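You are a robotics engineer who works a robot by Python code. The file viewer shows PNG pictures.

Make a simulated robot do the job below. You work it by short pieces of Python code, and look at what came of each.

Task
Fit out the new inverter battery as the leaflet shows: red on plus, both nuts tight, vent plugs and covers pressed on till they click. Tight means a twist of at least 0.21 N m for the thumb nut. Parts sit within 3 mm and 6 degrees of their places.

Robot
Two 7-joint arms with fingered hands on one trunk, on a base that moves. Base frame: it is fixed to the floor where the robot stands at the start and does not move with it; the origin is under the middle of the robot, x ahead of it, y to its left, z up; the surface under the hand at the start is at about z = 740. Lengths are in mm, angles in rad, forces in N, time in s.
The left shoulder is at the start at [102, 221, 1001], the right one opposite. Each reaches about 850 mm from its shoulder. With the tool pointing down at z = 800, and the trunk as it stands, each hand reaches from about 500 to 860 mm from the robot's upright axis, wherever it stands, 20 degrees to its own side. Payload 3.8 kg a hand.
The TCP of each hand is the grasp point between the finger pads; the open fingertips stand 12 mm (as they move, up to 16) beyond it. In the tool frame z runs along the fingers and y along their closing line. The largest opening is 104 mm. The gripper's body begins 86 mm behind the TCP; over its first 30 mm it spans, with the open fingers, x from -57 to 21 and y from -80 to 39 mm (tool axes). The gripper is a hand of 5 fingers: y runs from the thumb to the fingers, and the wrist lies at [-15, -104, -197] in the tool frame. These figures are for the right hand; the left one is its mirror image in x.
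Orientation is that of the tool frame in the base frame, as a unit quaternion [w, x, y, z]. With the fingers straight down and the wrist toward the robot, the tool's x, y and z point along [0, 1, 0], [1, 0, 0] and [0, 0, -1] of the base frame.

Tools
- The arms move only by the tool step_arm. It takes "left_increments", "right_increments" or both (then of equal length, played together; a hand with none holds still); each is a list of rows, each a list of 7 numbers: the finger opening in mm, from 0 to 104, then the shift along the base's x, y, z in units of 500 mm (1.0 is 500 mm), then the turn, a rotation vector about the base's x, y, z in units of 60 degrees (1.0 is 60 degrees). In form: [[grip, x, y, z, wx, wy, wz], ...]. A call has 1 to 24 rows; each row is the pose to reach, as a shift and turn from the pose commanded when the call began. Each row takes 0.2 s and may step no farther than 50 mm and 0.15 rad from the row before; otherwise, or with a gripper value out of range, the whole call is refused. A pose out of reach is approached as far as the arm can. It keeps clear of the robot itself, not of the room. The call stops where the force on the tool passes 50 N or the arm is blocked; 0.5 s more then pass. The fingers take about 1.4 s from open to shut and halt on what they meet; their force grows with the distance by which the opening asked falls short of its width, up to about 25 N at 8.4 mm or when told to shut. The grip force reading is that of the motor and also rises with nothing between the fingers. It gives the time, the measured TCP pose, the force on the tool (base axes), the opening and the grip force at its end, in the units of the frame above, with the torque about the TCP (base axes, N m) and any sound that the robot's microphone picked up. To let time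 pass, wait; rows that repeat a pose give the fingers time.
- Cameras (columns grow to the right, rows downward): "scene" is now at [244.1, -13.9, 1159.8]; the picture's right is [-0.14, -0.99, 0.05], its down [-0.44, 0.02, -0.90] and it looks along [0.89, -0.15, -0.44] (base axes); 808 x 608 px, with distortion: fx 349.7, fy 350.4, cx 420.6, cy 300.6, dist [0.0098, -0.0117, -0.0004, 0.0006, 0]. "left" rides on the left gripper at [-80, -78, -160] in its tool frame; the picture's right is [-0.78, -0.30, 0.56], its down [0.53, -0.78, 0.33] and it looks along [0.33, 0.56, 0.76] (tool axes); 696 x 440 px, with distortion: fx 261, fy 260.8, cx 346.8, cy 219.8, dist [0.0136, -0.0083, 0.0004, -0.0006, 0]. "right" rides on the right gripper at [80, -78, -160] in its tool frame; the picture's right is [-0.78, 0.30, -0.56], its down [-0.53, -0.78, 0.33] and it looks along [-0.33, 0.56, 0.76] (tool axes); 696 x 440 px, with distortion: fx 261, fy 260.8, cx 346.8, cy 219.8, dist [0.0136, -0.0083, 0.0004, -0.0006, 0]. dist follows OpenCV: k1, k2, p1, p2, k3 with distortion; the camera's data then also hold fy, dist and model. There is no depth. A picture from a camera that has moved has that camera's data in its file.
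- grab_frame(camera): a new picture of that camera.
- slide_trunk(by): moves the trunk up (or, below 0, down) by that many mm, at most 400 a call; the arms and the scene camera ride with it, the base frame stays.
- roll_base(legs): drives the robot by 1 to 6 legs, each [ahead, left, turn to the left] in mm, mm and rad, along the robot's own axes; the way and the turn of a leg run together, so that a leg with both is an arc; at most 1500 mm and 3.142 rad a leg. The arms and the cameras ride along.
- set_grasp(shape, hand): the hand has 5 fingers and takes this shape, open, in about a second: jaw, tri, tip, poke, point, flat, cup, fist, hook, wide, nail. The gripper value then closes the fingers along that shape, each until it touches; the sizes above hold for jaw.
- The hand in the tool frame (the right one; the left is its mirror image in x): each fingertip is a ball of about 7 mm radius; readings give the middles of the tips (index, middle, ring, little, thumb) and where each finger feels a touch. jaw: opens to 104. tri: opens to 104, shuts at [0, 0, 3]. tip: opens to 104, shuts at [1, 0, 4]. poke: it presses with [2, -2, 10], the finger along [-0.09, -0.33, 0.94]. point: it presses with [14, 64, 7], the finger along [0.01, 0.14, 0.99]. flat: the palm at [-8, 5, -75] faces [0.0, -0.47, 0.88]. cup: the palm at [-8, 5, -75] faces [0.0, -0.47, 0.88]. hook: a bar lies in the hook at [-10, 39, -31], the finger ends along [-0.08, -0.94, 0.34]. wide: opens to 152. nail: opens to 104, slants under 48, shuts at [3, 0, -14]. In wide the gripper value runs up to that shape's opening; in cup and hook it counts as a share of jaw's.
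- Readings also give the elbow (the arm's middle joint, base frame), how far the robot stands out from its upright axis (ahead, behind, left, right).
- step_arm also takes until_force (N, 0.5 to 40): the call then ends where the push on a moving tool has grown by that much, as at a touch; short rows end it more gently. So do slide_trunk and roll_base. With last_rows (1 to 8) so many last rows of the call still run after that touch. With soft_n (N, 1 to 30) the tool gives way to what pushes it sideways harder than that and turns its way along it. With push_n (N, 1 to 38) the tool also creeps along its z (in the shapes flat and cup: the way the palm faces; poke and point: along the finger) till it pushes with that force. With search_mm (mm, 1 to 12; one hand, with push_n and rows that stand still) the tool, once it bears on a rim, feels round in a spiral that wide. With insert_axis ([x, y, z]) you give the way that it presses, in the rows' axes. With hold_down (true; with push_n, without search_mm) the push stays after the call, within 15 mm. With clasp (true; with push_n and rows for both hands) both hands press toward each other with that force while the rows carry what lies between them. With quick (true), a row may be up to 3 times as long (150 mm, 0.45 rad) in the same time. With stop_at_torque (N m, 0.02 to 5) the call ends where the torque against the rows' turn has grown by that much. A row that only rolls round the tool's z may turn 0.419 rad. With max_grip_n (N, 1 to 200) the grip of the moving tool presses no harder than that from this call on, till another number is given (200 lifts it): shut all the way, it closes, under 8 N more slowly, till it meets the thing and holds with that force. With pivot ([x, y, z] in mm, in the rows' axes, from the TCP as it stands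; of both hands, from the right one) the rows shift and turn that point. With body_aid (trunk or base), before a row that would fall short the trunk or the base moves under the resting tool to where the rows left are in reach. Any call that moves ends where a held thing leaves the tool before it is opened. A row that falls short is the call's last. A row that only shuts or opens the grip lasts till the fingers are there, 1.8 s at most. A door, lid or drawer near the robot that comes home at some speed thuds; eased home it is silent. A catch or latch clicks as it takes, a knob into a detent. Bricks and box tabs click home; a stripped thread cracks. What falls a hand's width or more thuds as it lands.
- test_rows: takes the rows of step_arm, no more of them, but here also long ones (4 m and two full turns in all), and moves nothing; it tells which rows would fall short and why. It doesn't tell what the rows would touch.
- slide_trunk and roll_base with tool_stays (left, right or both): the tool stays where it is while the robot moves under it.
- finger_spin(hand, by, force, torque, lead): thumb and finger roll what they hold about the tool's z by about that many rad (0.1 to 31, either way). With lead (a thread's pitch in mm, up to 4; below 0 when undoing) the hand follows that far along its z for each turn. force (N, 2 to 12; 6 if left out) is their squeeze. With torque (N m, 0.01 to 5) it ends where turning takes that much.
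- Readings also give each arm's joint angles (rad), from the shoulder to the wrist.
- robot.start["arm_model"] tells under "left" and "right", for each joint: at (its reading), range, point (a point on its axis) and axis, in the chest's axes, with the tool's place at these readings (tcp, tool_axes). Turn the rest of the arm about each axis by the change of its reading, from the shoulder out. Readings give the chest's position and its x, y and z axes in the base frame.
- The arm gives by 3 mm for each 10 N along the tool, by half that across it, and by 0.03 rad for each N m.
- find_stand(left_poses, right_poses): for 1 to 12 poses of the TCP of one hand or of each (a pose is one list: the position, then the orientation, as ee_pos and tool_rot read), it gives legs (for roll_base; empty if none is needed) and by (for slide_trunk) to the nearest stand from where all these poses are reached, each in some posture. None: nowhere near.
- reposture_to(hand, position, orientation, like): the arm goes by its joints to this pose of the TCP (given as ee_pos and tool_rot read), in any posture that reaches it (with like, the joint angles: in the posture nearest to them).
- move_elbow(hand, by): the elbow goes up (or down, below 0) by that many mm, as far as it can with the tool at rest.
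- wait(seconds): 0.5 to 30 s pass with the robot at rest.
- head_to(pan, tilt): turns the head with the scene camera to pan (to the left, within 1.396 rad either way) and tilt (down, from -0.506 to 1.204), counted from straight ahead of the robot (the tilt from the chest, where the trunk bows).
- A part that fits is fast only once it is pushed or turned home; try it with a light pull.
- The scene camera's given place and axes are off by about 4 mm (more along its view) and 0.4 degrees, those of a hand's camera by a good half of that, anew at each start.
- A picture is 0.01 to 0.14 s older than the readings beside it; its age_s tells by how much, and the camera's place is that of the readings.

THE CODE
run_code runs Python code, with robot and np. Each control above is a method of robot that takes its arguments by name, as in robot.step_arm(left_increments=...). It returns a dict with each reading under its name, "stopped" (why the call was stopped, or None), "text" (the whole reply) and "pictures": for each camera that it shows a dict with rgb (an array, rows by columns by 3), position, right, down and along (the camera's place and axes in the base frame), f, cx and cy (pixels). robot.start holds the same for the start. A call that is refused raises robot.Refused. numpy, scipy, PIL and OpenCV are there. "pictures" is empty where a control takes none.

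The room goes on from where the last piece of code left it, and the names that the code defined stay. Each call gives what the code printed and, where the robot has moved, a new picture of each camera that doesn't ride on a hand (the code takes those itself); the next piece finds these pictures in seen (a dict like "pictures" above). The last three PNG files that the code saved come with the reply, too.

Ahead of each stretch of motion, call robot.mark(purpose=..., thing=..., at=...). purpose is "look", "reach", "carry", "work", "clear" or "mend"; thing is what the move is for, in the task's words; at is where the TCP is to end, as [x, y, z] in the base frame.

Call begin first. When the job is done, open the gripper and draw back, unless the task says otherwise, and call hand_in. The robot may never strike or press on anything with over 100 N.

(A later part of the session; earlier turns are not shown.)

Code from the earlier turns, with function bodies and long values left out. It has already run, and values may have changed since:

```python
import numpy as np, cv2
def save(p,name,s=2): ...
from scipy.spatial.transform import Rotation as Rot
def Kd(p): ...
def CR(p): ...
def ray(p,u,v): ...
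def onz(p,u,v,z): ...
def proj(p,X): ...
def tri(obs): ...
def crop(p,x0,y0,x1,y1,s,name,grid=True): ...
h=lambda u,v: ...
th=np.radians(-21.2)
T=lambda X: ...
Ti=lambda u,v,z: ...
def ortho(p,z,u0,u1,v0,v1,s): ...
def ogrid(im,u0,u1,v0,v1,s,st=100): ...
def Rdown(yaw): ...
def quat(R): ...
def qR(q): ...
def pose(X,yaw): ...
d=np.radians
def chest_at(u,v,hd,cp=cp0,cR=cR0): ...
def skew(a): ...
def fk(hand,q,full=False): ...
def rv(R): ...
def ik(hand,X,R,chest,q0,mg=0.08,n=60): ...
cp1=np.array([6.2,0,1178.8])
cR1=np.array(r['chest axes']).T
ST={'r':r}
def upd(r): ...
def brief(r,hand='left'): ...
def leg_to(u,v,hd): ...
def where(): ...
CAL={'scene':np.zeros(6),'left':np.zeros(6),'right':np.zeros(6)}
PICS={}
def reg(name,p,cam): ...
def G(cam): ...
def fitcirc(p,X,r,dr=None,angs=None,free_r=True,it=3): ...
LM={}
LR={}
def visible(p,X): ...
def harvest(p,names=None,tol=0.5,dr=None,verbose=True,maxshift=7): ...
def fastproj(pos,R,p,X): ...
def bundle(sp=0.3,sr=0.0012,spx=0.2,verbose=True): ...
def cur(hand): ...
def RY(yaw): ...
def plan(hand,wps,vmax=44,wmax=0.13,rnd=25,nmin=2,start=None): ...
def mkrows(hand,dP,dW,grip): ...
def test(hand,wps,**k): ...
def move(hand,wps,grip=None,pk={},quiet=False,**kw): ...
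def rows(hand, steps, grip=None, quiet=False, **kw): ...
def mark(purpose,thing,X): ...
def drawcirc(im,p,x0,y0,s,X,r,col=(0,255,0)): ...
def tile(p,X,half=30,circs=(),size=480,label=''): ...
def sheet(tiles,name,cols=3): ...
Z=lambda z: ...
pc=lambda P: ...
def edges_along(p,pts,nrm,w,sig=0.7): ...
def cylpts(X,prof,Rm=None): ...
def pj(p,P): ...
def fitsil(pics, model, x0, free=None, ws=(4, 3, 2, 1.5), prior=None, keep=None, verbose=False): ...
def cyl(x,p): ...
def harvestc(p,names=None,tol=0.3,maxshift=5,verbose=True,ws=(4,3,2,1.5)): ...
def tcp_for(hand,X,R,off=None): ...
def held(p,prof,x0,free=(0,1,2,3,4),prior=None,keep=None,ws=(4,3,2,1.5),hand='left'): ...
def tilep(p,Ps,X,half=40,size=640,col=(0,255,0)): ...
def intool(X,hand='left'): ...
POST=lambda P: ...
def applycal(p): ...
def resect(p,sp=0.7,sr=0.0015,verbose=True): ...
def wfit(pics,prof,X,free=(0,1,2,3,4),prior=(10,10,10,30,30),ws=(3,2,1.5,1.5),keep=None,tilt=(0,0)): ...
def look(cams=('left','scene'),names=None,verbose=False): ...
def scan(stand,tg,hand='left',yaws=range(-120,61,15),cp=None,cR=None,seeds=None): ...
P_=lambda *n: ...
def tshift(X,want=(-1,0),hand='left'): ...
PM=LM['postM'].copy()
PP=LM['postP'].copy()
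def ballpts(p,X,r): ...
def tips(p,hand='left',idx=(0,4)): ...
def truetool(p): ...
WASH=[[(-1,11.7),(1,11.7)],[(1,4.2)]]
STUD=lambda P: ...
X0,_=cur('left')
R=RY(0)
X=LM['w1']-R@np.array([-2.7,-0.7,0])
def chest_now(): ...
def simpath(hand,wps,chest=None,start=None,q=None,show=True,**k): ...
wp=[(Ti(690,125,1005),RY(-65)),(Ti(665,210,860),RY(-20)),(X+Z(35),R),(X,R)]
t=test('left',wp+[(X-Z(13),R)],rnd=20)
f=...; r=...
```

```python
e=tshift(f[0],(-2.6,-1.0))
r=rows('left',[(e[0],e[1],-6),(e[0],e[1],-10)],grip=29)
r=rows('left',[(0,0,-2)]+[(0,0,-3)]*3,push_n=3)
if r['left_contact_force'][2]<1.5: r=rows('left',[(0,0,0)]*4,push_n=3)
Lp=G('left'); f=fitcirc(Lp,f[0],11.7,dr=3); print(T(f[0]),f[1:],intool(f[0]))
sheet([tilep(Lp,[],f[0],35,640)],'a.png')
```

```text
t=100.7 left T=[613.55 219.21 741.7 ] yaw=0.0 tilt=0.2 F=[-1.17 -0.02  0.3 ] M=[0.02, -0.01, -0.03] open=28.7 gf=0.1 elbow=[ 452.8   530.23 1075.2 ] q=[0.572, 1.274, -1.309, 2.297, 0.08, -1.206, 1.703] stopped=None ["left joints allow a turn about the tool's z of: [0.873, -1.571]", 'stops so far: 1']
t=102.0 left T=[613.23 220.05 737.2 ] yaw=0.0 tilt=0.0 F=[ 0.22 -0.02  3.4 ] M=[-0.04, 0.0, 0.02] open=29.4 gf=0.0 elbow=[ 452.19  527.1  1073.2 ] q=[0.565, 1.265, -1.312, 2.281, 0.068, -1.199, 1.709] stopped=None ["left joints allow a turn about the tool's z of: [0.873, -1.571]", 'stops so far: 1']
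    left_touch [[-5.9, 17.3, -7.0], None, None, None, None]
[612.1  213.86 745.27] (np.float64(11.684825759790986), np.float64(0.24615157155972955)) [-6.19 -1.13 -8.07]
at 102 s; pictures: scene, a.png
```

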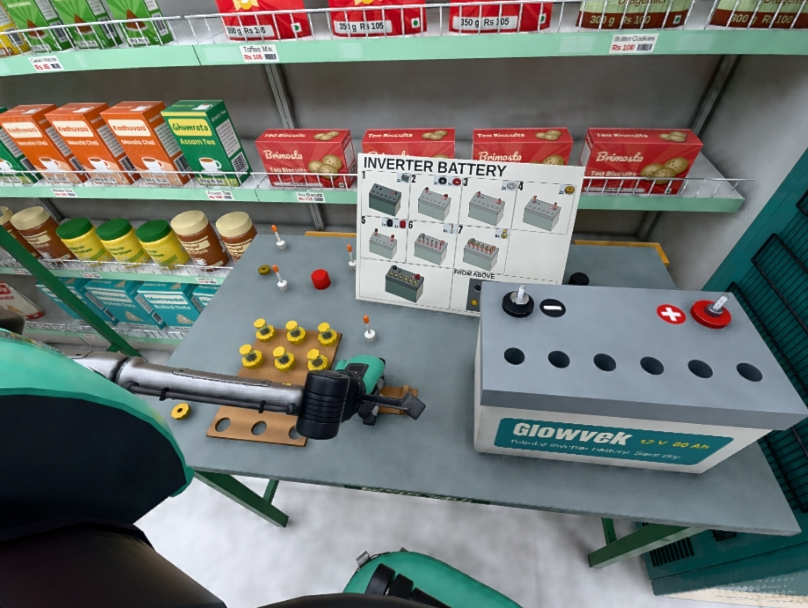

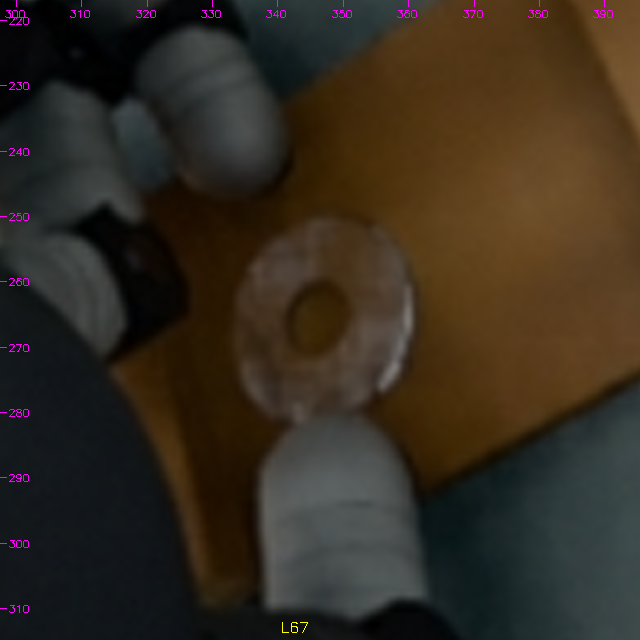

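```python
rr=robot.grab_frame(camera='left'); print([k for k in rr]); print(rr['text'][:600])
for n in ['L4','L6','L8','L13','L15','L18','L25','L27','L38','L40','L46','L48','L53','L55','L57','L59','L65','L67']:
    p=PICS[n]; r_=p['rd']; X_=np.array(r_['left_ee_pos']); R_=qR(r_['left_tool_rot'])
    print(n,R_.T@(p['pos0']-X_),np.degrees(rv((R_.T@p['R0'])@(qR(PICS['L4']['rd']['left_tool_rot']).T@PICS['L4']['R0']).T)))
```

```text
['stopped', 'text', 'taken', 'pictures']
taken
L4 [ -82.16  -77.2  -159.  ] [0. 0. 0.]
L6 [ -80.25  -78.54 -158.41] [-0.01 -0.07  0.3 ]
L8 [ -81.33  -77.74 -160.4 ] [ 0.15 -0.    0.31]
L13 [ -80.54  -79.04 -160.4 ] [0.14 0.04 0.19]
L15 [ -80.61  -77.55 -161.06] [ 0.03 -0.19  0.23]
L18 [ -82.6   -76.6  -160.28] [-0.06 -0.1   0.07]
L25 [ -80.69  -77.39 -160.37] [-0.07 -0.28  0.1 ]
L27 [ -80.83  -76.91 -159.17] [-0.   -0.11  0.07]
L38 [ -81.39  -78.9  -160.07] [-0.12 -0.12  0.35]
L40 [ -82.24  -78.55 -159.24] [-0.09 -0.18  0.16]
L46 [ -81.03  -76.23 -159.76] [ 0.12 -0.07  0.08]
L48 [ -80.41  -77.73 -160.46] [ 0.09 -0.1   0.13]
L53 [ -81.51  -77.91 -158.78] [ 0.16 -0.1   0.2 ]
L55 [ -80.52  -77.01 -161.6 ] [ 0.17 -0.1   0.11]
L57 [ -79.97  -78.34 -161.2 ] [ 0.13 -0.15  0.09]
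L59 [ -81.71  -77.38 -159.7 ] [ 0.25 -0.09  0.04]
L65 [ -79.96  -78.12 -158.44] [ 0.01 -0.01  0.1 ]
L67 [ -83.17  -77.05 -160.1 ] [ 0.15 -0.38  0.1 ]
at 102 s; pictures: none, as the robot has not moved
```

```python
MOUNT={}
def setmount(hand):
    ts=[];Rs=[]
    for p in PICS.values():
        if p['cam']==hand and 'rd' in p:
            r_=p['rd']; X_=np.array(r_[hand+'_ee_pos']); R_=qR(r_[hand+'_tool_rot']); ts.append(R_.T@(p['pos0']-X_)); Rs.append(R_.T@p['R0'])
    MOUNT[hand]=(np.mean(ts,0),Rot.from_matrix(Rs).mean().as_matrix()); print(hand,len(ts),MOUNT[hand][0],np.std(ts,0))
setmount('left')
def truetool(p):
    t,Rm=MOUNT[p['cam']]; c=CAL[p['cam']]; t2=t+Rm@c[:3]; R2=Rm@Rot.from_rotvec(c[3:]).as_matrix()
    R=CR(p)@R2.T; return p['position']-R@t2,R
def intoolp(p,X):
    X0,R=truetool(p); return R.T@(X-X0)
def tshiftp(p,X,want):
    X0,R=truetool(p); t=R.T@(X-X0); return T(R@np.array([t[0]-want[0],t[1]-want[1],0]))[:2]
def px_at_toolz(p,uv,z):
    X0,R=truetool(p); o=R.T@(p['position']-X0); dd=R.T@ray(p,*uv); return o+dd*(z-o[2])/dd[2]
def held(p,prof,x0,free=(0,1,2,3,4),prior=None,keep=None,ws=(4,3,2,1.5),hand='left'):
    X,R=truetool(p)
    def model(x,p):
        Rm=R@Rot.from_rotvec([np.radians(x[3]),np.radians(x[4]),0]).as_matrix()@np.diag([1,-1,-1.])
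        return [cylpts(X+R@x[:3],pr,Rm) for pr in (prof if isinstance(prof[0],list) else [prof])]
    x,q=fitsil([p],model,x0,free=list(free),prior=prior,keep=keep,ws=ws); return x,q,model(x,p)
def tips(p,hand='left',idx=(0,4),ref=None):
    X,R=truetool(ref or p); ft=np.array(p['rd'][hand+'_fingertips'])
    return [ballpts(p,X+R@ft[i],7) for i in idx]
print(intoolp(Lp,f[0]), px_at_toolz(Lp,proj(Lp,f[0]),-8.5), px_at_toolz(PICS['L48'],(345.5,266.5),-8.5), px_at_toolz(PICS['L51'],(345.5,265.5),-8.5))
sheet([tilep(p,tips(p),truetool(p)[0]+Z(12),35,480) for p in P_('L46','L42','L44','L48','L51','L67')],'a.png')
```

```text
left 35 [ -81.12  -77.61 -159.88] [0.94 0.71 0.77]
[-3.55 -1.38 -8.3 ] [-3.65 -1.48 -8.5 ] [-2.77 -1.54 -8.5 ] [-3.03 -0.86 -8.5 ]
at 102 s; pictures: a.png
```

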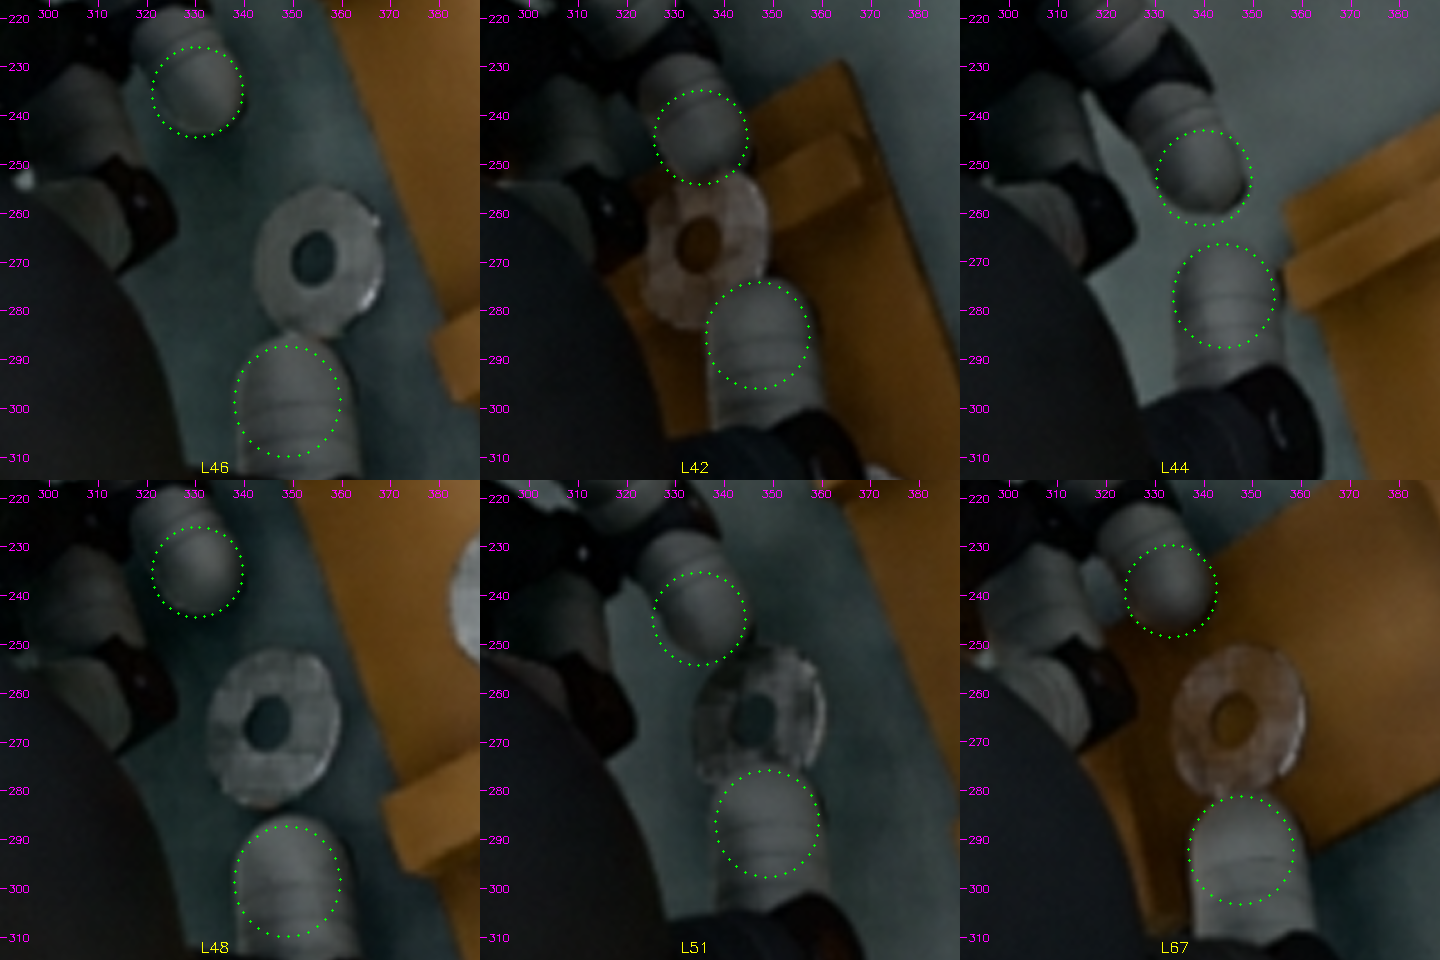

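```python
r=rows('left',[(0,-0.5,0)]*3,grip=0,push_n=3,max_grip_n=5); print(r['left_fingertips'])
mark("carry","washer",PP)
if 13<r['left_opening']<24:
    r=rows('left',[(0,0,6),(0,0,14),(0,0,22),(0,0,30)]); print(r['left_fingertips'])
Lp=G('left')
x,q,Ps=held(Lp,WASH,[-3,-1.2,-7.5,0,0],prior=[10,10,.3,30,30],ws=(3,2,1.5,1.5)); print(x,q)
sheet([tilep(Lp,Ps,cur('left')[0]+Z(8),30,640)],'a.png')
```

```text
t=103.7 left T=[613.24 219.73 737.6 ] yaw=0.0 tilt=0.0 F=[1.7  0.87 4.  ] M=[-0.03, 0.02, 0.01] open=18.2 gf=5.1 elbow=[ 452.19  527.1  1073.2 ] q=[0.565, 1.265, -1.311, 2.283, 0.068, -1.201, 1.709] stopped=None ["left joints allow a turn about the tool's z of: [0.873, -1.571]", 'stops so far: 1']
    left_touch [[-5.2, 12.4, -6.4], None, None, None, [-2.6, -12.3, -7.3]]
[[-2.1, 15.9, -13.9], [9.1, -3.6, -54.9], [24.7, -6.9, -62.4], [36.2, -7.7, -68.5], [-3.4, -18.0, -14.3]]
t=104.9 left T=[613.16 218.84 765.1 ] yaw=0.0 tilt=0.2 F=[-0.41 -0.59  0.5 ] M=[-0.03, -0.02, 0.0] open=17.0 gf=3.2 elbow=[ 448.64  533.22 1088.2 ] q=[0.593, 1.312, -1.274, 2.36, 0.138, -1.239, 1.677] stopped=None ["left joints allow a turn about the tool's z of: [0.873, -1.571]", 'stops so far: 1']
    left_touch [[-5.3, 12.3, -7.0], None, None, None, [-1.5, -11.8, -7.6]]
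[[-2.7, 15.9, -12.7], [9.0, -3.2, -54.3], [24.8, -6.3, -62.0], [36.5, -7.0, -67.3], [-1.8, -18.2, -14.3]]
[-4.02 -0.41 -7.49  2.41 -2.39] [(73, 0.24), (27, 0.12)]
at 105 s; pictures: scene, a.png
```

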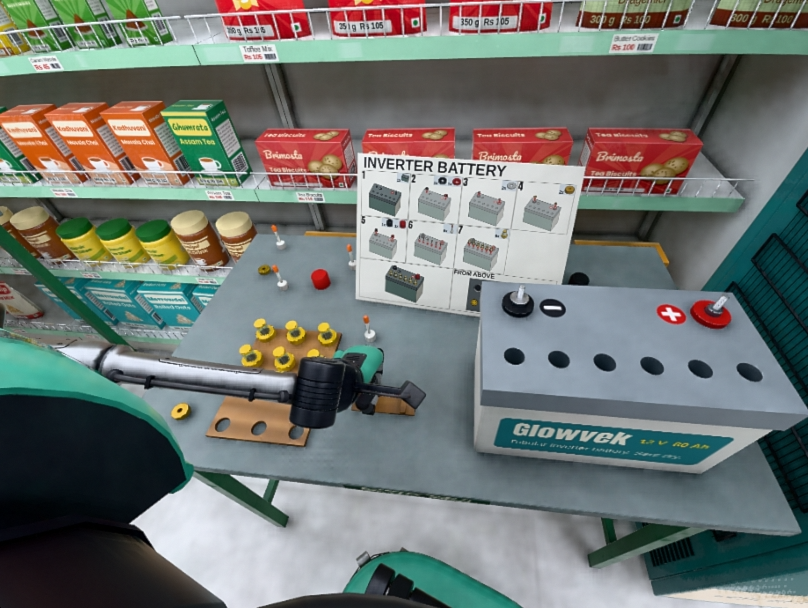

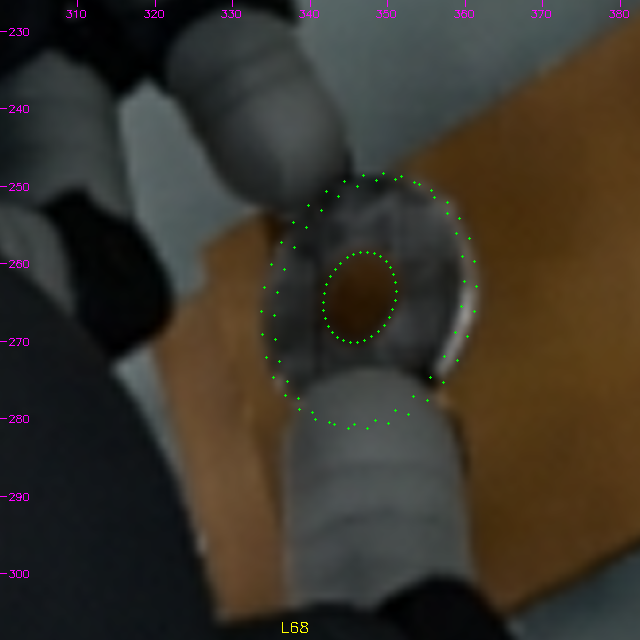

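```python
HO=x[:3].copy(); R=RY(-10); X=PP+Z(43)-R@HO
wp=[(Ti(665,210,860),RY(-10)),(Ti(710,150,1005),RY(-20)),(Ti(690,0,1025),RY(-20)),(Ti(668,-215,1015),R),(X,R)]
t=test('left',wp+[(X-Z(30),R)],rnd=25)
if 'every row' in t['text']:
    r=move('left',wp,pk=dict(rnd=25,vmax=40))
    Lp,Sp=look(('left','scene'),verbose=True)
    Xt,Rt=truetool(Lp); print(T(Xt),T(Xt+Rt@HO))
    x,q,Ps=held(Lp,WASH,np.r_[HO,0,0],prior=[10,10,.3,30,30],ws=(3,2,1.5,1.5)); print(x,q,T(Xt+Rt@x[:3]))
    xw,q,Ps=wfit([Lp,Sp],WASH,Xt+Rt@x[:3],prior=(10,10,2,20,20),ws=(2,1.5,1.5)); print(xw,q,'post',T(PP),'tool',intoolp(Lp,Ti(*xw[:3])))
    sheet([tilep(p,Ps+STUD(PP),PP+Z(35),30,640) for p in (Lp,Sp)],'a.png'); save(Lp,'l.png')
```

```text
test 18 every row is in reach
left fingertips at the last pose, as now bent (base frame): [[550.0, -469.0, 963.0], [540.0, -449.0, 1004.0], [546.0, -434.0, 1012.0], [551.0, -423.0, 1017.0], [521.0, -451.0, 964.0]]
t=106.0 left T=[641.81 213.01 814.5 ] yaw=-5.4 tilt=0.1 F=[ 0.57 -0.64  0.2 ] M=[0.0, 0.0, 0.0] open=7.5 gf=0.1 elbow=[ 449.94  540.38 1113.  ] q=[0.677, 1.384, -1.169, 2.403, 0.337, -1.189, 1.496] stopped=stopped in row 4 (left hand): the held thing left the tool; the commanded pose is now the measured one ["left joints allow a turn about the tool's z of: [0.873, -1.571]", 'stops so far: 1', 'stopped in row 4 (left hand): the held thing left the tool; the commanded pose is now the measured one']
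L69 t10:[ 0.5 -1.5] r12.4 e0.08; t11:[ 0.5 -1.4] r12.4 e0.09
resect L69 2 [-0.63  0.79 -0.18] [-0.04 -0.02  0.01] rms 0.08
S70 h1:[0.1 0.2] r12.3 e0.09; h2:[0.1 0.1] r12.2 e0.09; h3:[0.2 0.1] r12.2 e0.09; h4:[ 0.  -0.1] r12.2 e0.06; h5:[ 0.1 -0.2] r12.3 e0.10; h6:[ 0.1 -0.3] r12.3 e0.08; minus:[0.2 0. ] r16.7 e0.12; plus:[ 0.3 -0.2] r16.6 e0.14; t00:[-0.1  0.3] r12.5 e0.12; t01:[-0.   0.4] r12.4 e0.17; t02:[-0.3  0.3] r12.4 e0.12; t10:[-0.   0.5] r12.5 e0.14; t11:[-0.   0.4] r12.3 e0.14; t12:[-0.1  0.2] r12.4 e0.13
resect S70 14 [0.4  0.11 0.47] [-0.   -0.01  0.01] rms 0.05
[640.64 213.73 814.66] [639.88 209.73 822.14]
[-4.16  1.   -7.48  5.71 -0.59] [(44, 0.32), (17, 0.62)] [641.27 209.47 822.13]
[647.82 214.41 810.3    6.4   -1.65] [(42, 0.36), (15, 0.52), (22, 0.63), (17, 0.53)] post [ 666.41 -236.6   943.88] tool [1.33 7.1  4.35]
at 106 s; pictures: scene, a.png, l.png
```

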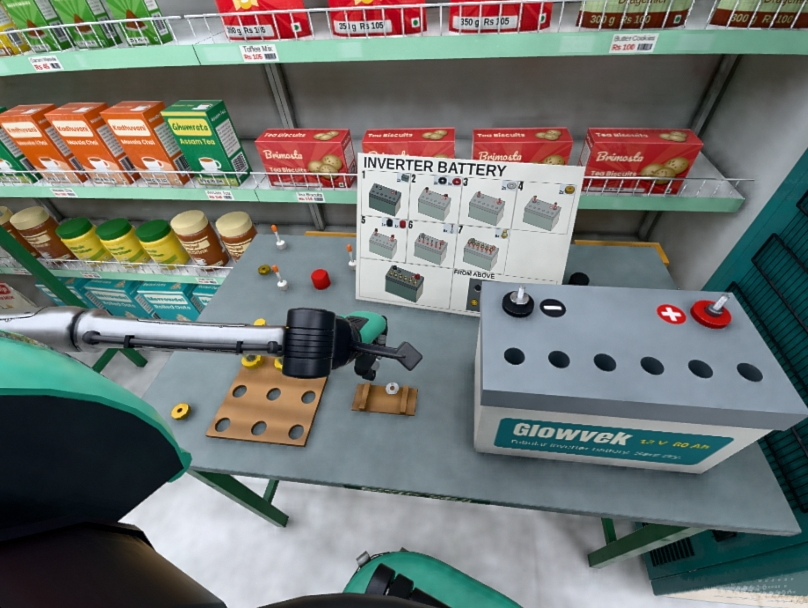

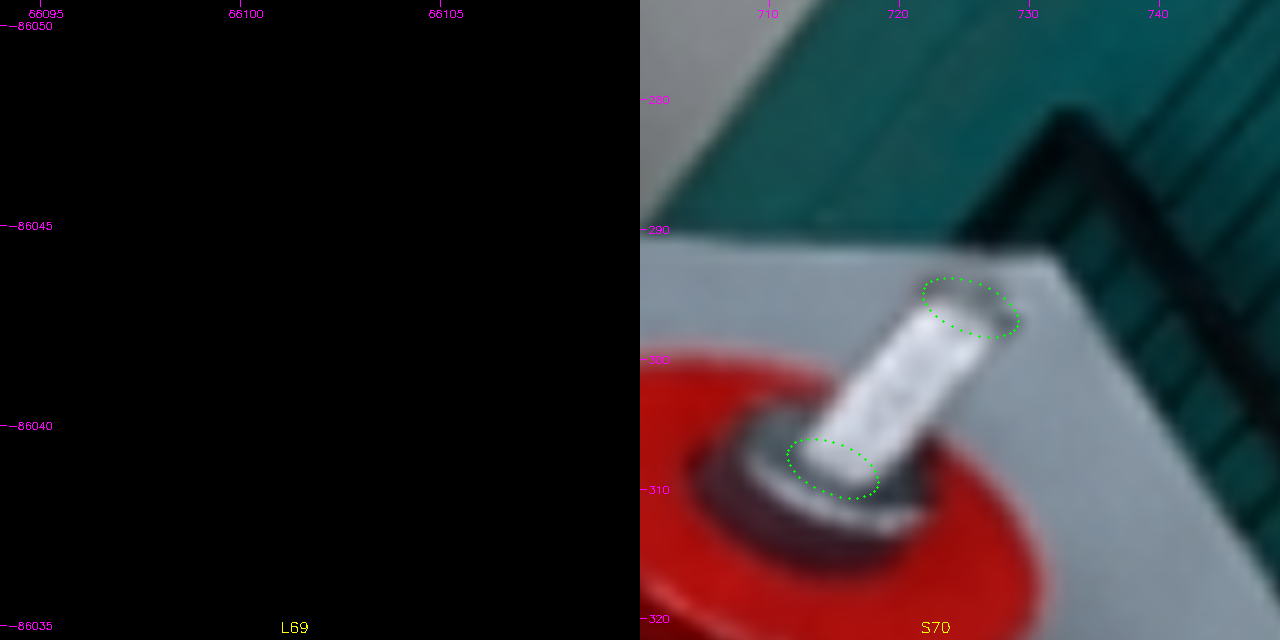

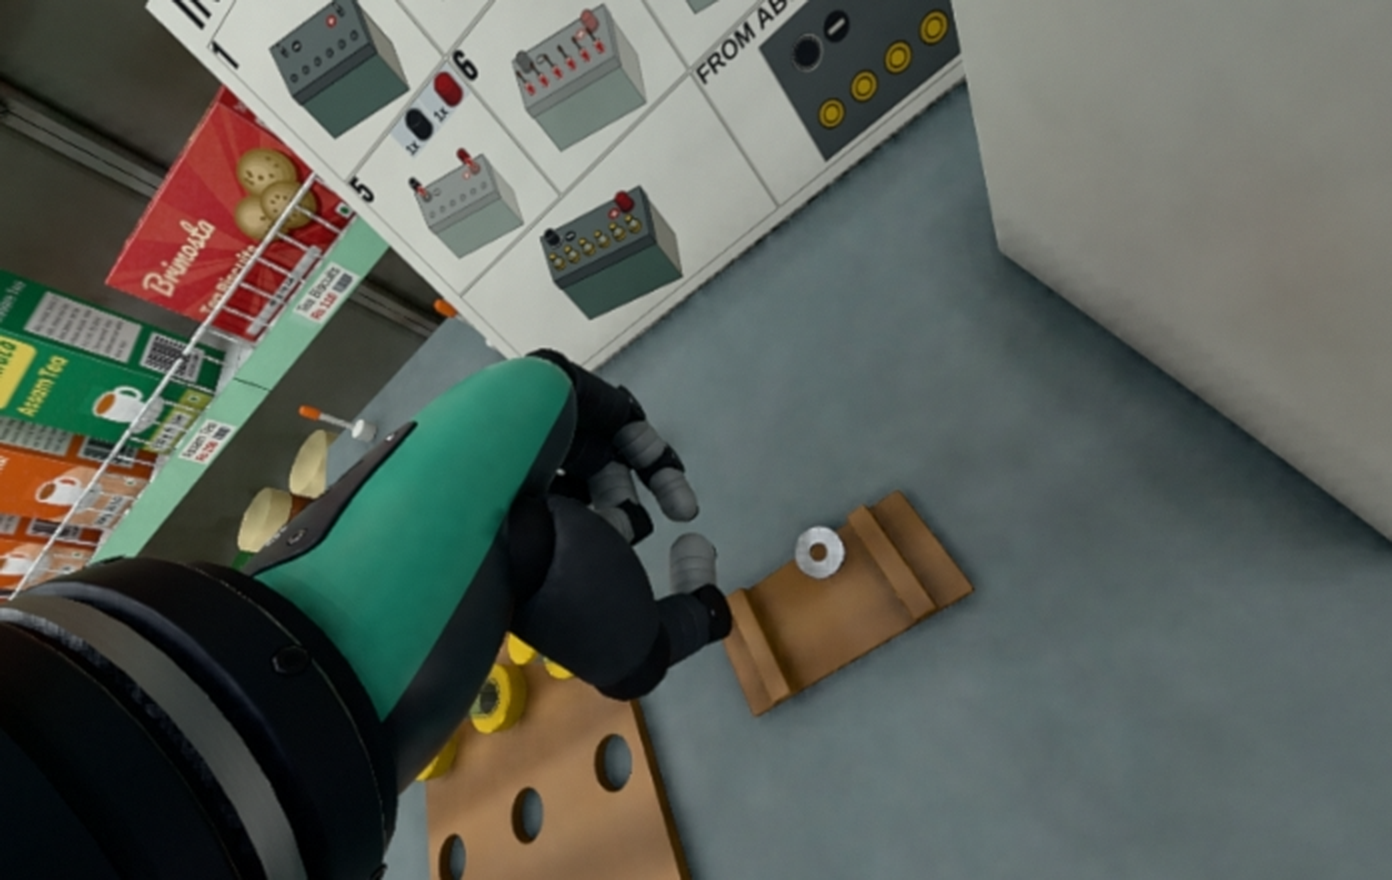

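```python
LR.pop('w1',None)
g=onz(Lp,*h(820,552),745.3); f=fitcirc(Lp,g,11.7,dr=3); print(T(f[0]),f[1:]); f2=fitcirc(Sp,g,11.7,dr=3); print(T(f2[0]),f2[1:])
print('L40',px_at_toolz(PICS['L40'],(343.8,268.5),-7.7),'L42',px_at_toolz(PICS['L42'],(334.8,266.5),-15.5))
print([ (n,px_at_toolz(PICS[n],uv,-8.5)) for n,uv in [('L51',(345.5,265.5)),('L55',(346.4,266.3)),('L68',(346.5,264.3))]])
R=RY(-3); X=f[0]-R@np.array([-2.0,-0.7,0]); X[2]=749
t=test('left',[(X+Z(25),R),(X-Z(12),R)])
mark("mend","washer",X-Z(12))
r=move('left',[(X+Z(25),R),(X,R)],grip=33,pk=dict(vmax=28,rnd=8)); print(r['left_fingertips'])
Lp=G('left')
f=fitcirc(Lp,f[0],11.7,dr=4); print(T(f[0]),f[1:],intoolp(Lp,f[0]))
sheet([tilep(Lp,[cylpts(f[0],[(0,11.7),(0,4.2)])],f[0],40,640)],'a.png')
```

```text
[635.24 193.75 745.3 ] (np.float64(11.51362182827968), np.float64(0.12222202291852557))
[635.3 194.1 745.3] (np.float64(11.723492458424436), np.float64(0.19420759234555174))
L40 [-0.52 -1.78 -7.7 ] L42 [  1.55  -0.74 -15.5 ]
[('L51', array([-3.03, -0.86, -8.5 ])), ('L55', array([-3.51, -1.78, -8.5 ])), ('L68', array([-4.1 , -0.47, -8.5 ]))]
test 4 every row is in reach
left fingertips at the last pose, as now bent (base frame): [[668.0, -53.0, 749.0], [663.0, -37.0, 784.0], [666.0, -21.0, 792.0], [670.0, -10.0, 798.0], [651.0, -45.0, 751.0]]
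t=107.4 left T=[633.86 195.88 747.9 ] yaw=-2.7 tilt=0.3 F=[-0.82 -0.1  -0.2 ] M=[0.01, 0.0, 0.01] open=33.4 gf=0.1 elbow=[ 461.75  514.07 1061.1 ] q=[0.583, 1.199, -1.236, 2.246, 0.147, -1.21, 1.587] stopped=None ["left joints allow a turn about the tool's z of: [0.873, -1.571]", 'stops so far: 1']
[[-2.0, 23.8, -13.9], [9.5, -4.1, -46.9], [25.2, -6.4, -54.7], [35.5, -9.1, -62.0], [-1.6, -25.3, -15.8]]
[635.87 193.52 745.3 ] (np.float64(11.831772636553097), np.float64(0.18930867802814433)) [-2.31  1.85  2.86]
at 107 s; pictures: scene, a.png
```

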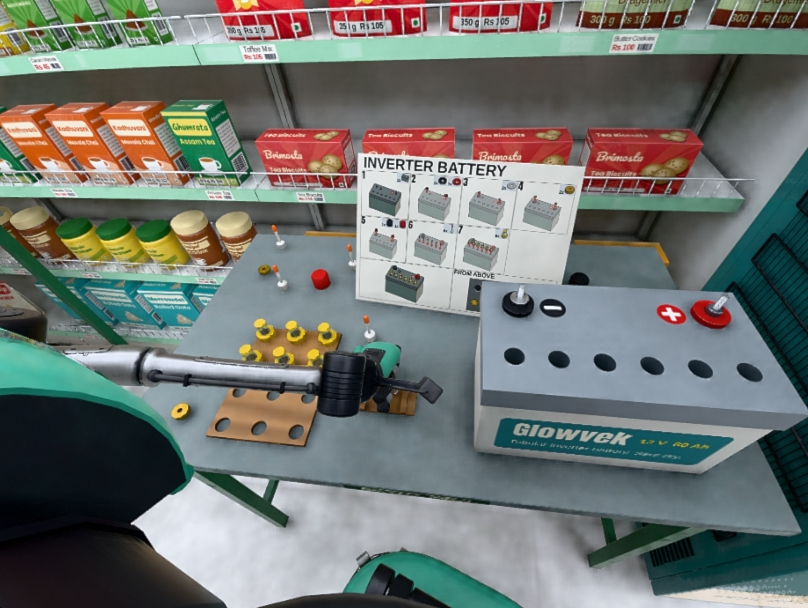

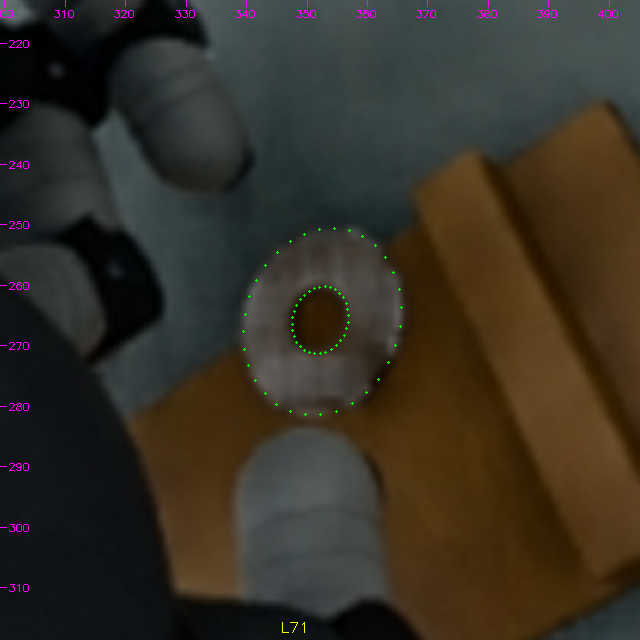

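```python
e=tshiftp(Lp,f[0],(-2.3,1.0))
r=rows('left',[(e[0],e[1],-4),(e[0],e[1],-7)]+[(e[0],e[1],-7.5)]*3,push_n=2.5)
if r['left_contact_force'][2]<1.3: r=rows('left',[(0,0,0)]*4,push_n=2.5)
Lp=G('left'); f=fitcirc(Lp,f[0],11.7,dr=3); print(T(f[0]),f[1:],intoolp(Lp,f[0]),px_at_toolz(Lp,proj(Lp,f[0]),-8.5))
sheet([tilep(Lp,[],f[0],35,640)],'a.png')
```

```text
t=108.7 left T=[635.67 195.93 737.2 ] yaw=-2.7 tilt=0.3 F=[-0.83  0.21  1.8 ] M=[0.01, 0.07, -0.02] open=33.9 gf=0.1 elbow=[ 456.68  512.21 1054.6 ] q=[0.571, 1.178, -1.243, 2.211, 0.124, -1.192, 1.592] stopped=None ["left joints allow a turn about the tool's z of: [0.873, -1.571]", 'stops so far: 1']
    left_touch [None, None, None, None, [-0.1, -25.1, -6.9]]
[635.72 193.55 745.3 ] (np.float64(11.882951955223076), np.float64(0.12848838512152128)) [-2.02  0.3  -8.15] [-2.21  0.12 -8.5 ]
at 109 s; pictures: scene, a.png
```

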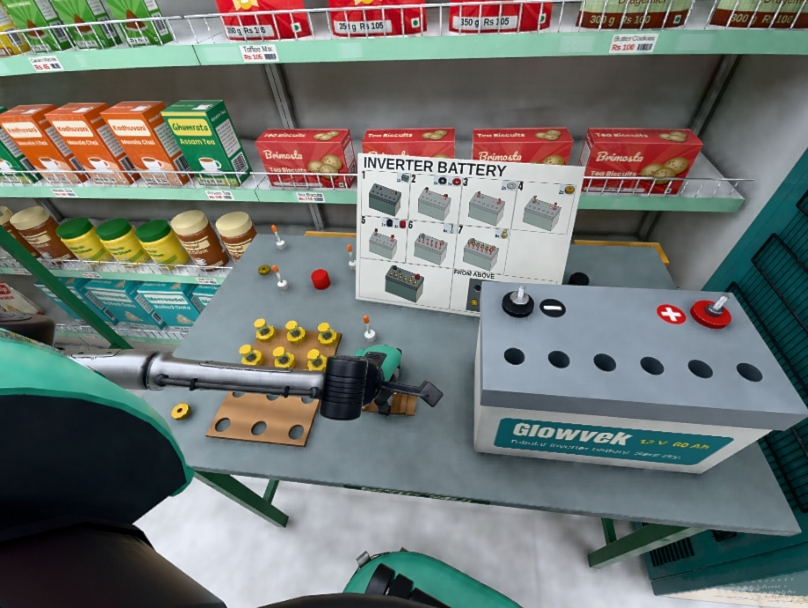

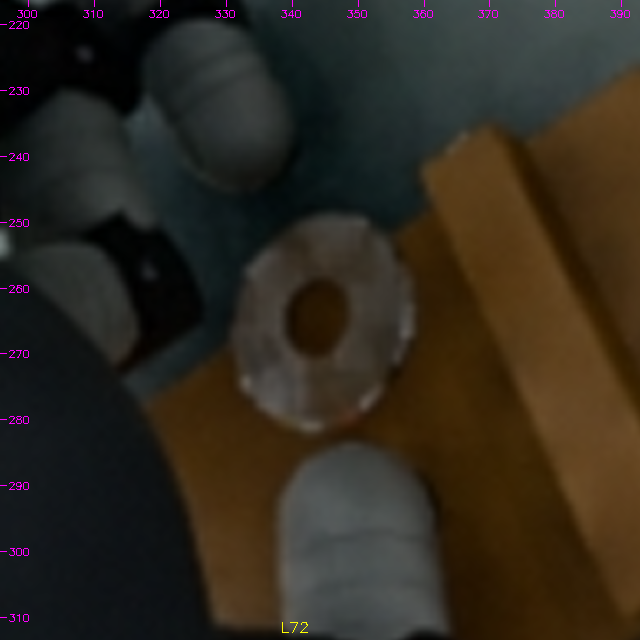

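```python
r=rows('left',[(0,0,0)]*3,grip=0,push_n=2.5,max_grip_n=5); print(r['left_fingertips'])
La=G('left'); x,q,Pa=held(La,WASH,[-2.3,-0.5,-7.5,0,0],prior=[10,10,.3,30,30],ws=(3,2,1.5,1.5)); print(x,q)
if 13<r['left_opening']<24:
    r=rows('left',[(0,0,6),(0,0,13),(0,0,18)]); print(r['left_fingertips'])
Lp=G('left')
x,q,Ps=held(Lp,WASH,[-2.3,-0.5,-7.5,0,0],prior=[10,10,.3,30,30],ws=(3,2,1.5,1.5)); print(x,q)
sheet([tilep(La,Pa,truetool(La)[0]+Z(8),30,640),tilep(Lp,Ps,truetool(Lp)[0]+Z(8),30,640)],'a.png')
```

```text
t=110.7 left T=[635.24 195.66 737.7 ] yaw=-2.7 tilt=0.3 F=[-0.55  0.86  2.6 ] M=[0.03, 0.03, -0.03] open=15.8 gf=5.5 elbow=[ 458.4   511.91 1052.2 ] q=[0.571, 1.18, -1.243, 2.215, 0.124, -1.194, 1.592] stopped=None ["left joints allow a turn about the tool's z of: [0.873, -1.571]", 'stops so far: 1']
    left_touch [[-0.6, 10.1, -7.6], None, None, None, [0.8, -12.3, -7.5]]
[[-3.0, 14.9, -12.4], [8.8, -4.0, -55.0], [24.8, -6.4, -62.2], [36.1, -7.9, -68.0], [-3.7, -17.9, -14.8]]
[-2.16 -0.83 -7.52  2.08 -2.8 ] [(70, 0.21), (27, 0.18)]
t=111.7 left T=[635.27 195.56 755.8 ] yaw=-2.7 tilt=0.3 F=[0.47 0.18 0.2 ] M=[-0.03, 0.02, 0.01] open=15.7 gf=4.6 elbow=[ 459.27  516.32 1062.5 ] q=[0.585, 1.208, -1.22, 2.264, 0.162, -1.222, 1.576] stopped=None ["left joints allow a turn about the tool's z of: [0.873, -1.571]", 'stops so far: 1']
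    left_touch [[0.8, 10.3, -7.2], None, None, None, [0.8, -12.2, -7.1]]
[[-3.0, 14.9, -12.4], [8.9, -3.3, -57.3], [25.1, -5.3, -64.3], [37.8, -6.3, -69.1], [-3.7, -17.9, -14.8]]
[-1.72 -0.83 -7.48  4.63 -3.49] [(73, 0.27), (19, 0.31)]
at 112 s; pictures: scene, a.png
```

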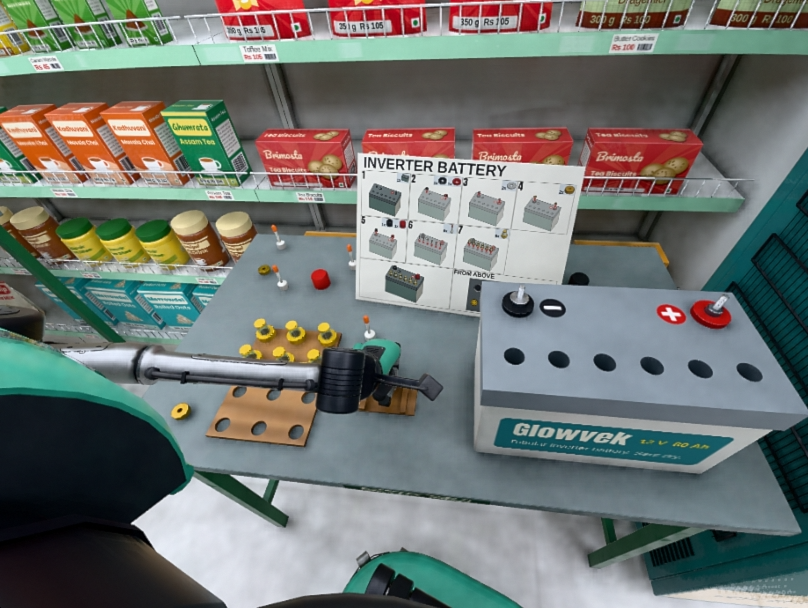

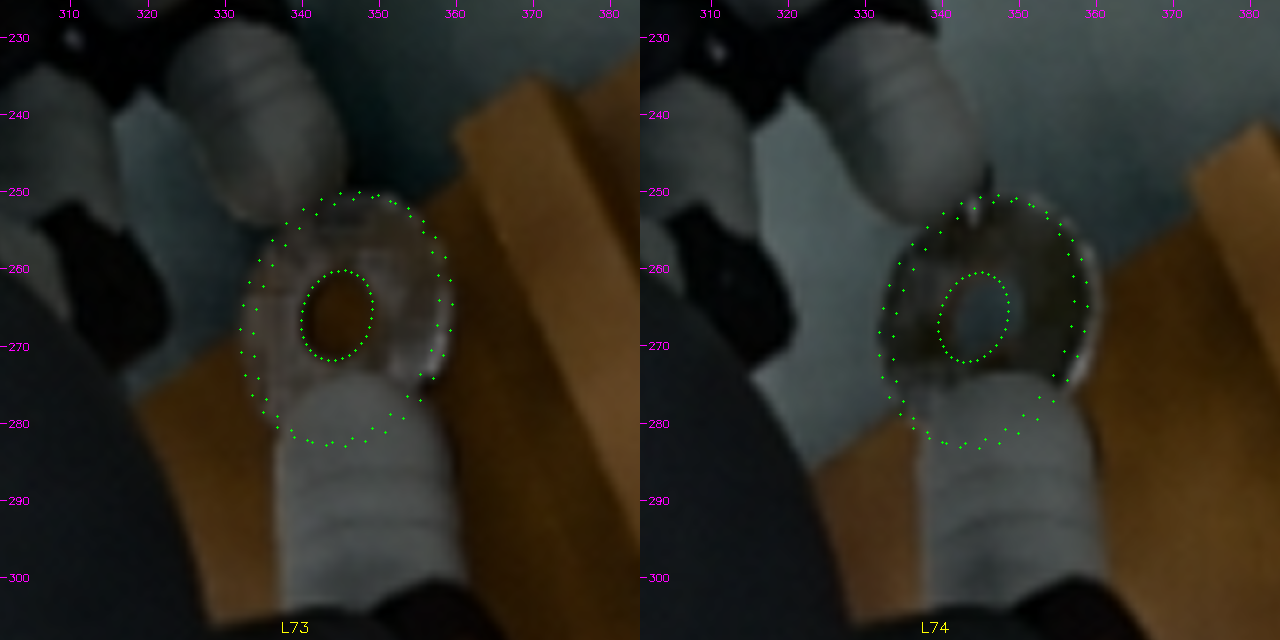

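```python
La=Lp
r=upd(robot.wait(seconds=2)); brief(r)
Lp=G('left')
x,q,Ps=held(Lp,WASH,[-2.8,-0.8,-7.5,0,0],prior=[10,10,.3,30,30],ws=(2,1.5,1.5)); print(x,q)
sheet([tilep(La,[],truetool(La)[0]+Z(8),30,640),tilep(Lp,[],truetool(Lp)[0]+Z(8),30,640)],'a.png')
```

```text
t=113.7 left T=[635.4  195.51 755.4 ] yaw=-2.7 tilt=0.3 F=[-0.45 -0.5  -0.4 ] M=[0.0, 0.0, -0.03] open=15.7 gf=4.9 elbow=[ 459.27  516.32 1062.5 ] q=[0.585, 1.206, -1.22, 2.262, 0.162, -1.22, 1.576] stopped=None ['stops so far: 1']
    left_touch [[1.5, 10.0, -6.8], None, None, None, [0.6, -12.2, -7.8]]
[-2.44 -1.28 -7.48  2.16  3.44] [(81, 0.33), (26, 0.39)]
at 114 s; pictures: scene, a.png
```

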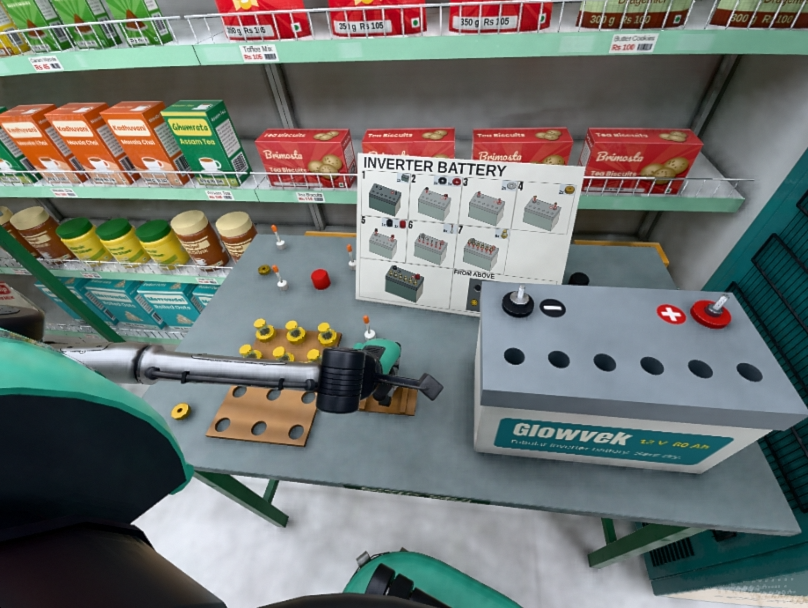

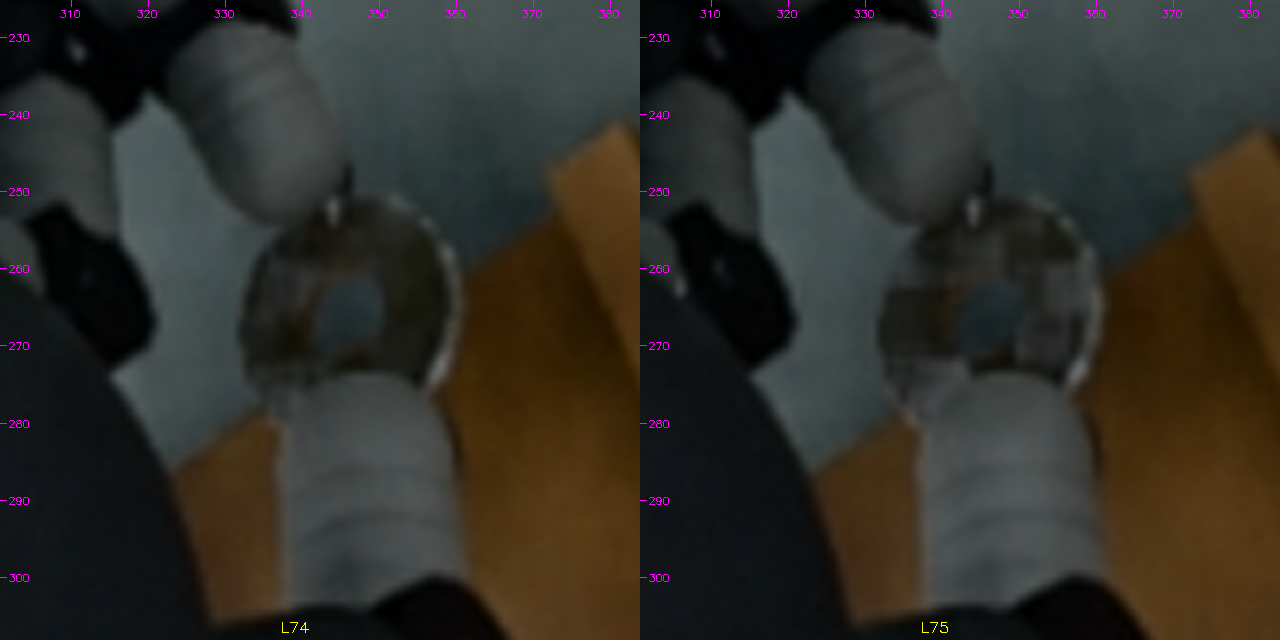

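```python
HO=np.array([-2.4,-1.0,-7.5]); R=RY(-10); X=PP+Z(43)-R@HO
mark("carry","washer",X-Z(27))
wp=[(Ti(675,195,860),RY(-10)),(Ti(710,145,1005),RY(-20)),(Ti(685,0,1020),RY(-20)),(Ti(668,-215,1010),R),(X,R)]
r=move('left',wp,pk=dict(rnd=25,vmax=36))
if not r['stopped']:
    Lp,Sp=look(('left','scene'),verbose=True)
    Xt,Rt=truetool(Lp); print(T(Xt),T(Xt+Rt@HO))
    x,q,Ps=held(Lp,WASH,np.r_[HO,0,0],prior=[10,10,.3,30,30],ws=(2,1.5,1.5)); print(x,q,T(Xt+Rt@x[:3]))
    xw,q,Ps=wfit([Lp,Sp],WASH,Xt+Rt@x[:3],prior=(10,10,2,20,20),ws=(2,1.5,1.5)); print(xw,q,'post',T(PP),'tool',intoolp(Lp,Ti(*xw[:3])))
    sheet([tilep(p,Ps+STUD(PP),PP+Z(35),30,640) for p in (Lp,Sp)],'a.png'); save(Lp,'l.png')
```

```text
t=118.4 left T=[ 666.93 -232.56  978.9 ] yaw=-10.2 tilt=0.1 F=[-0.19 -0.07  0.8 ] M=[-0.02, 0.0, -0.01] open=15.5 gf=5.3 elbow=[ 562.05  129.94 1150.9 ] q=[1.581, -0.157, -1.443, 1.187, 0.782, -1.581, 1.429] stopped=None ["left joints allow a turn about the tool's z of: [2.094, -0.524]", 'stops so far: 1']
    left_touch [[0.5, 10.0, -7.4], None, None, None, [0.5, -12.5, -6.9]]
L76 h5:[ 0.2 -0.9] r12.2 e0.07; h6:[ 0.1 -0.6] r12.3 e0.04; minus:[-0.2 -1.7] r16.7 e0.06
resect L76 3 [-0.57  0.04 -0.6 ] [-0.03 -0.03  0.01] rms 0.05
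S77 h1:[-0.4  0.2] r12.2 e0.08; h2:[-0.5  0.3] r12.2 e0.09; h3:[-0.4  0.3] r12.2 e0.08; h4:[-0.5  0.3] r12.3 e0.09; h5:[-0.4  0.3] r12.2 e0.09; h6:[-0.4  0.4] r12.2 e0.08; minus:[-0.5  0.2] r16.7 e0.13; plus:[-0.5  0.3] r16.6 e0.17; t00:[-0.5  0. ] r12.4 e0.14; t01:[-0.4  0.1] r12.4 e0.13; t10:[-0.5  0.2] r12.4 e0.13; t11:[-0.4  0. ] r12.3 e0.14; t12:[-0.4 -0.1] r12.4 e0.13
resect S77 13 [ 0.27 -0.16  0.02] [ 0.02 -0.01 -0.01] rms 0.04
[ 665.9  -231.85  977.96] [ 664.49 -234.02  985.46]
[-2.66 -1.05 -7.47  3.22  6.46] [(79, 0.26), (27, 0.34)] [ 664.39 -234.27  985.43]
[ 665.28 -233.82  984.06    9.91    3.01] [(77, 0.3), (28, 0.49), (40, 0.38), (18, 0.34)] post [ 666.41 -236.6   943.88] tool [-2.05 -0.26 -6.1 ]
at 118 s; pictures: scene, a.png, l.png
```

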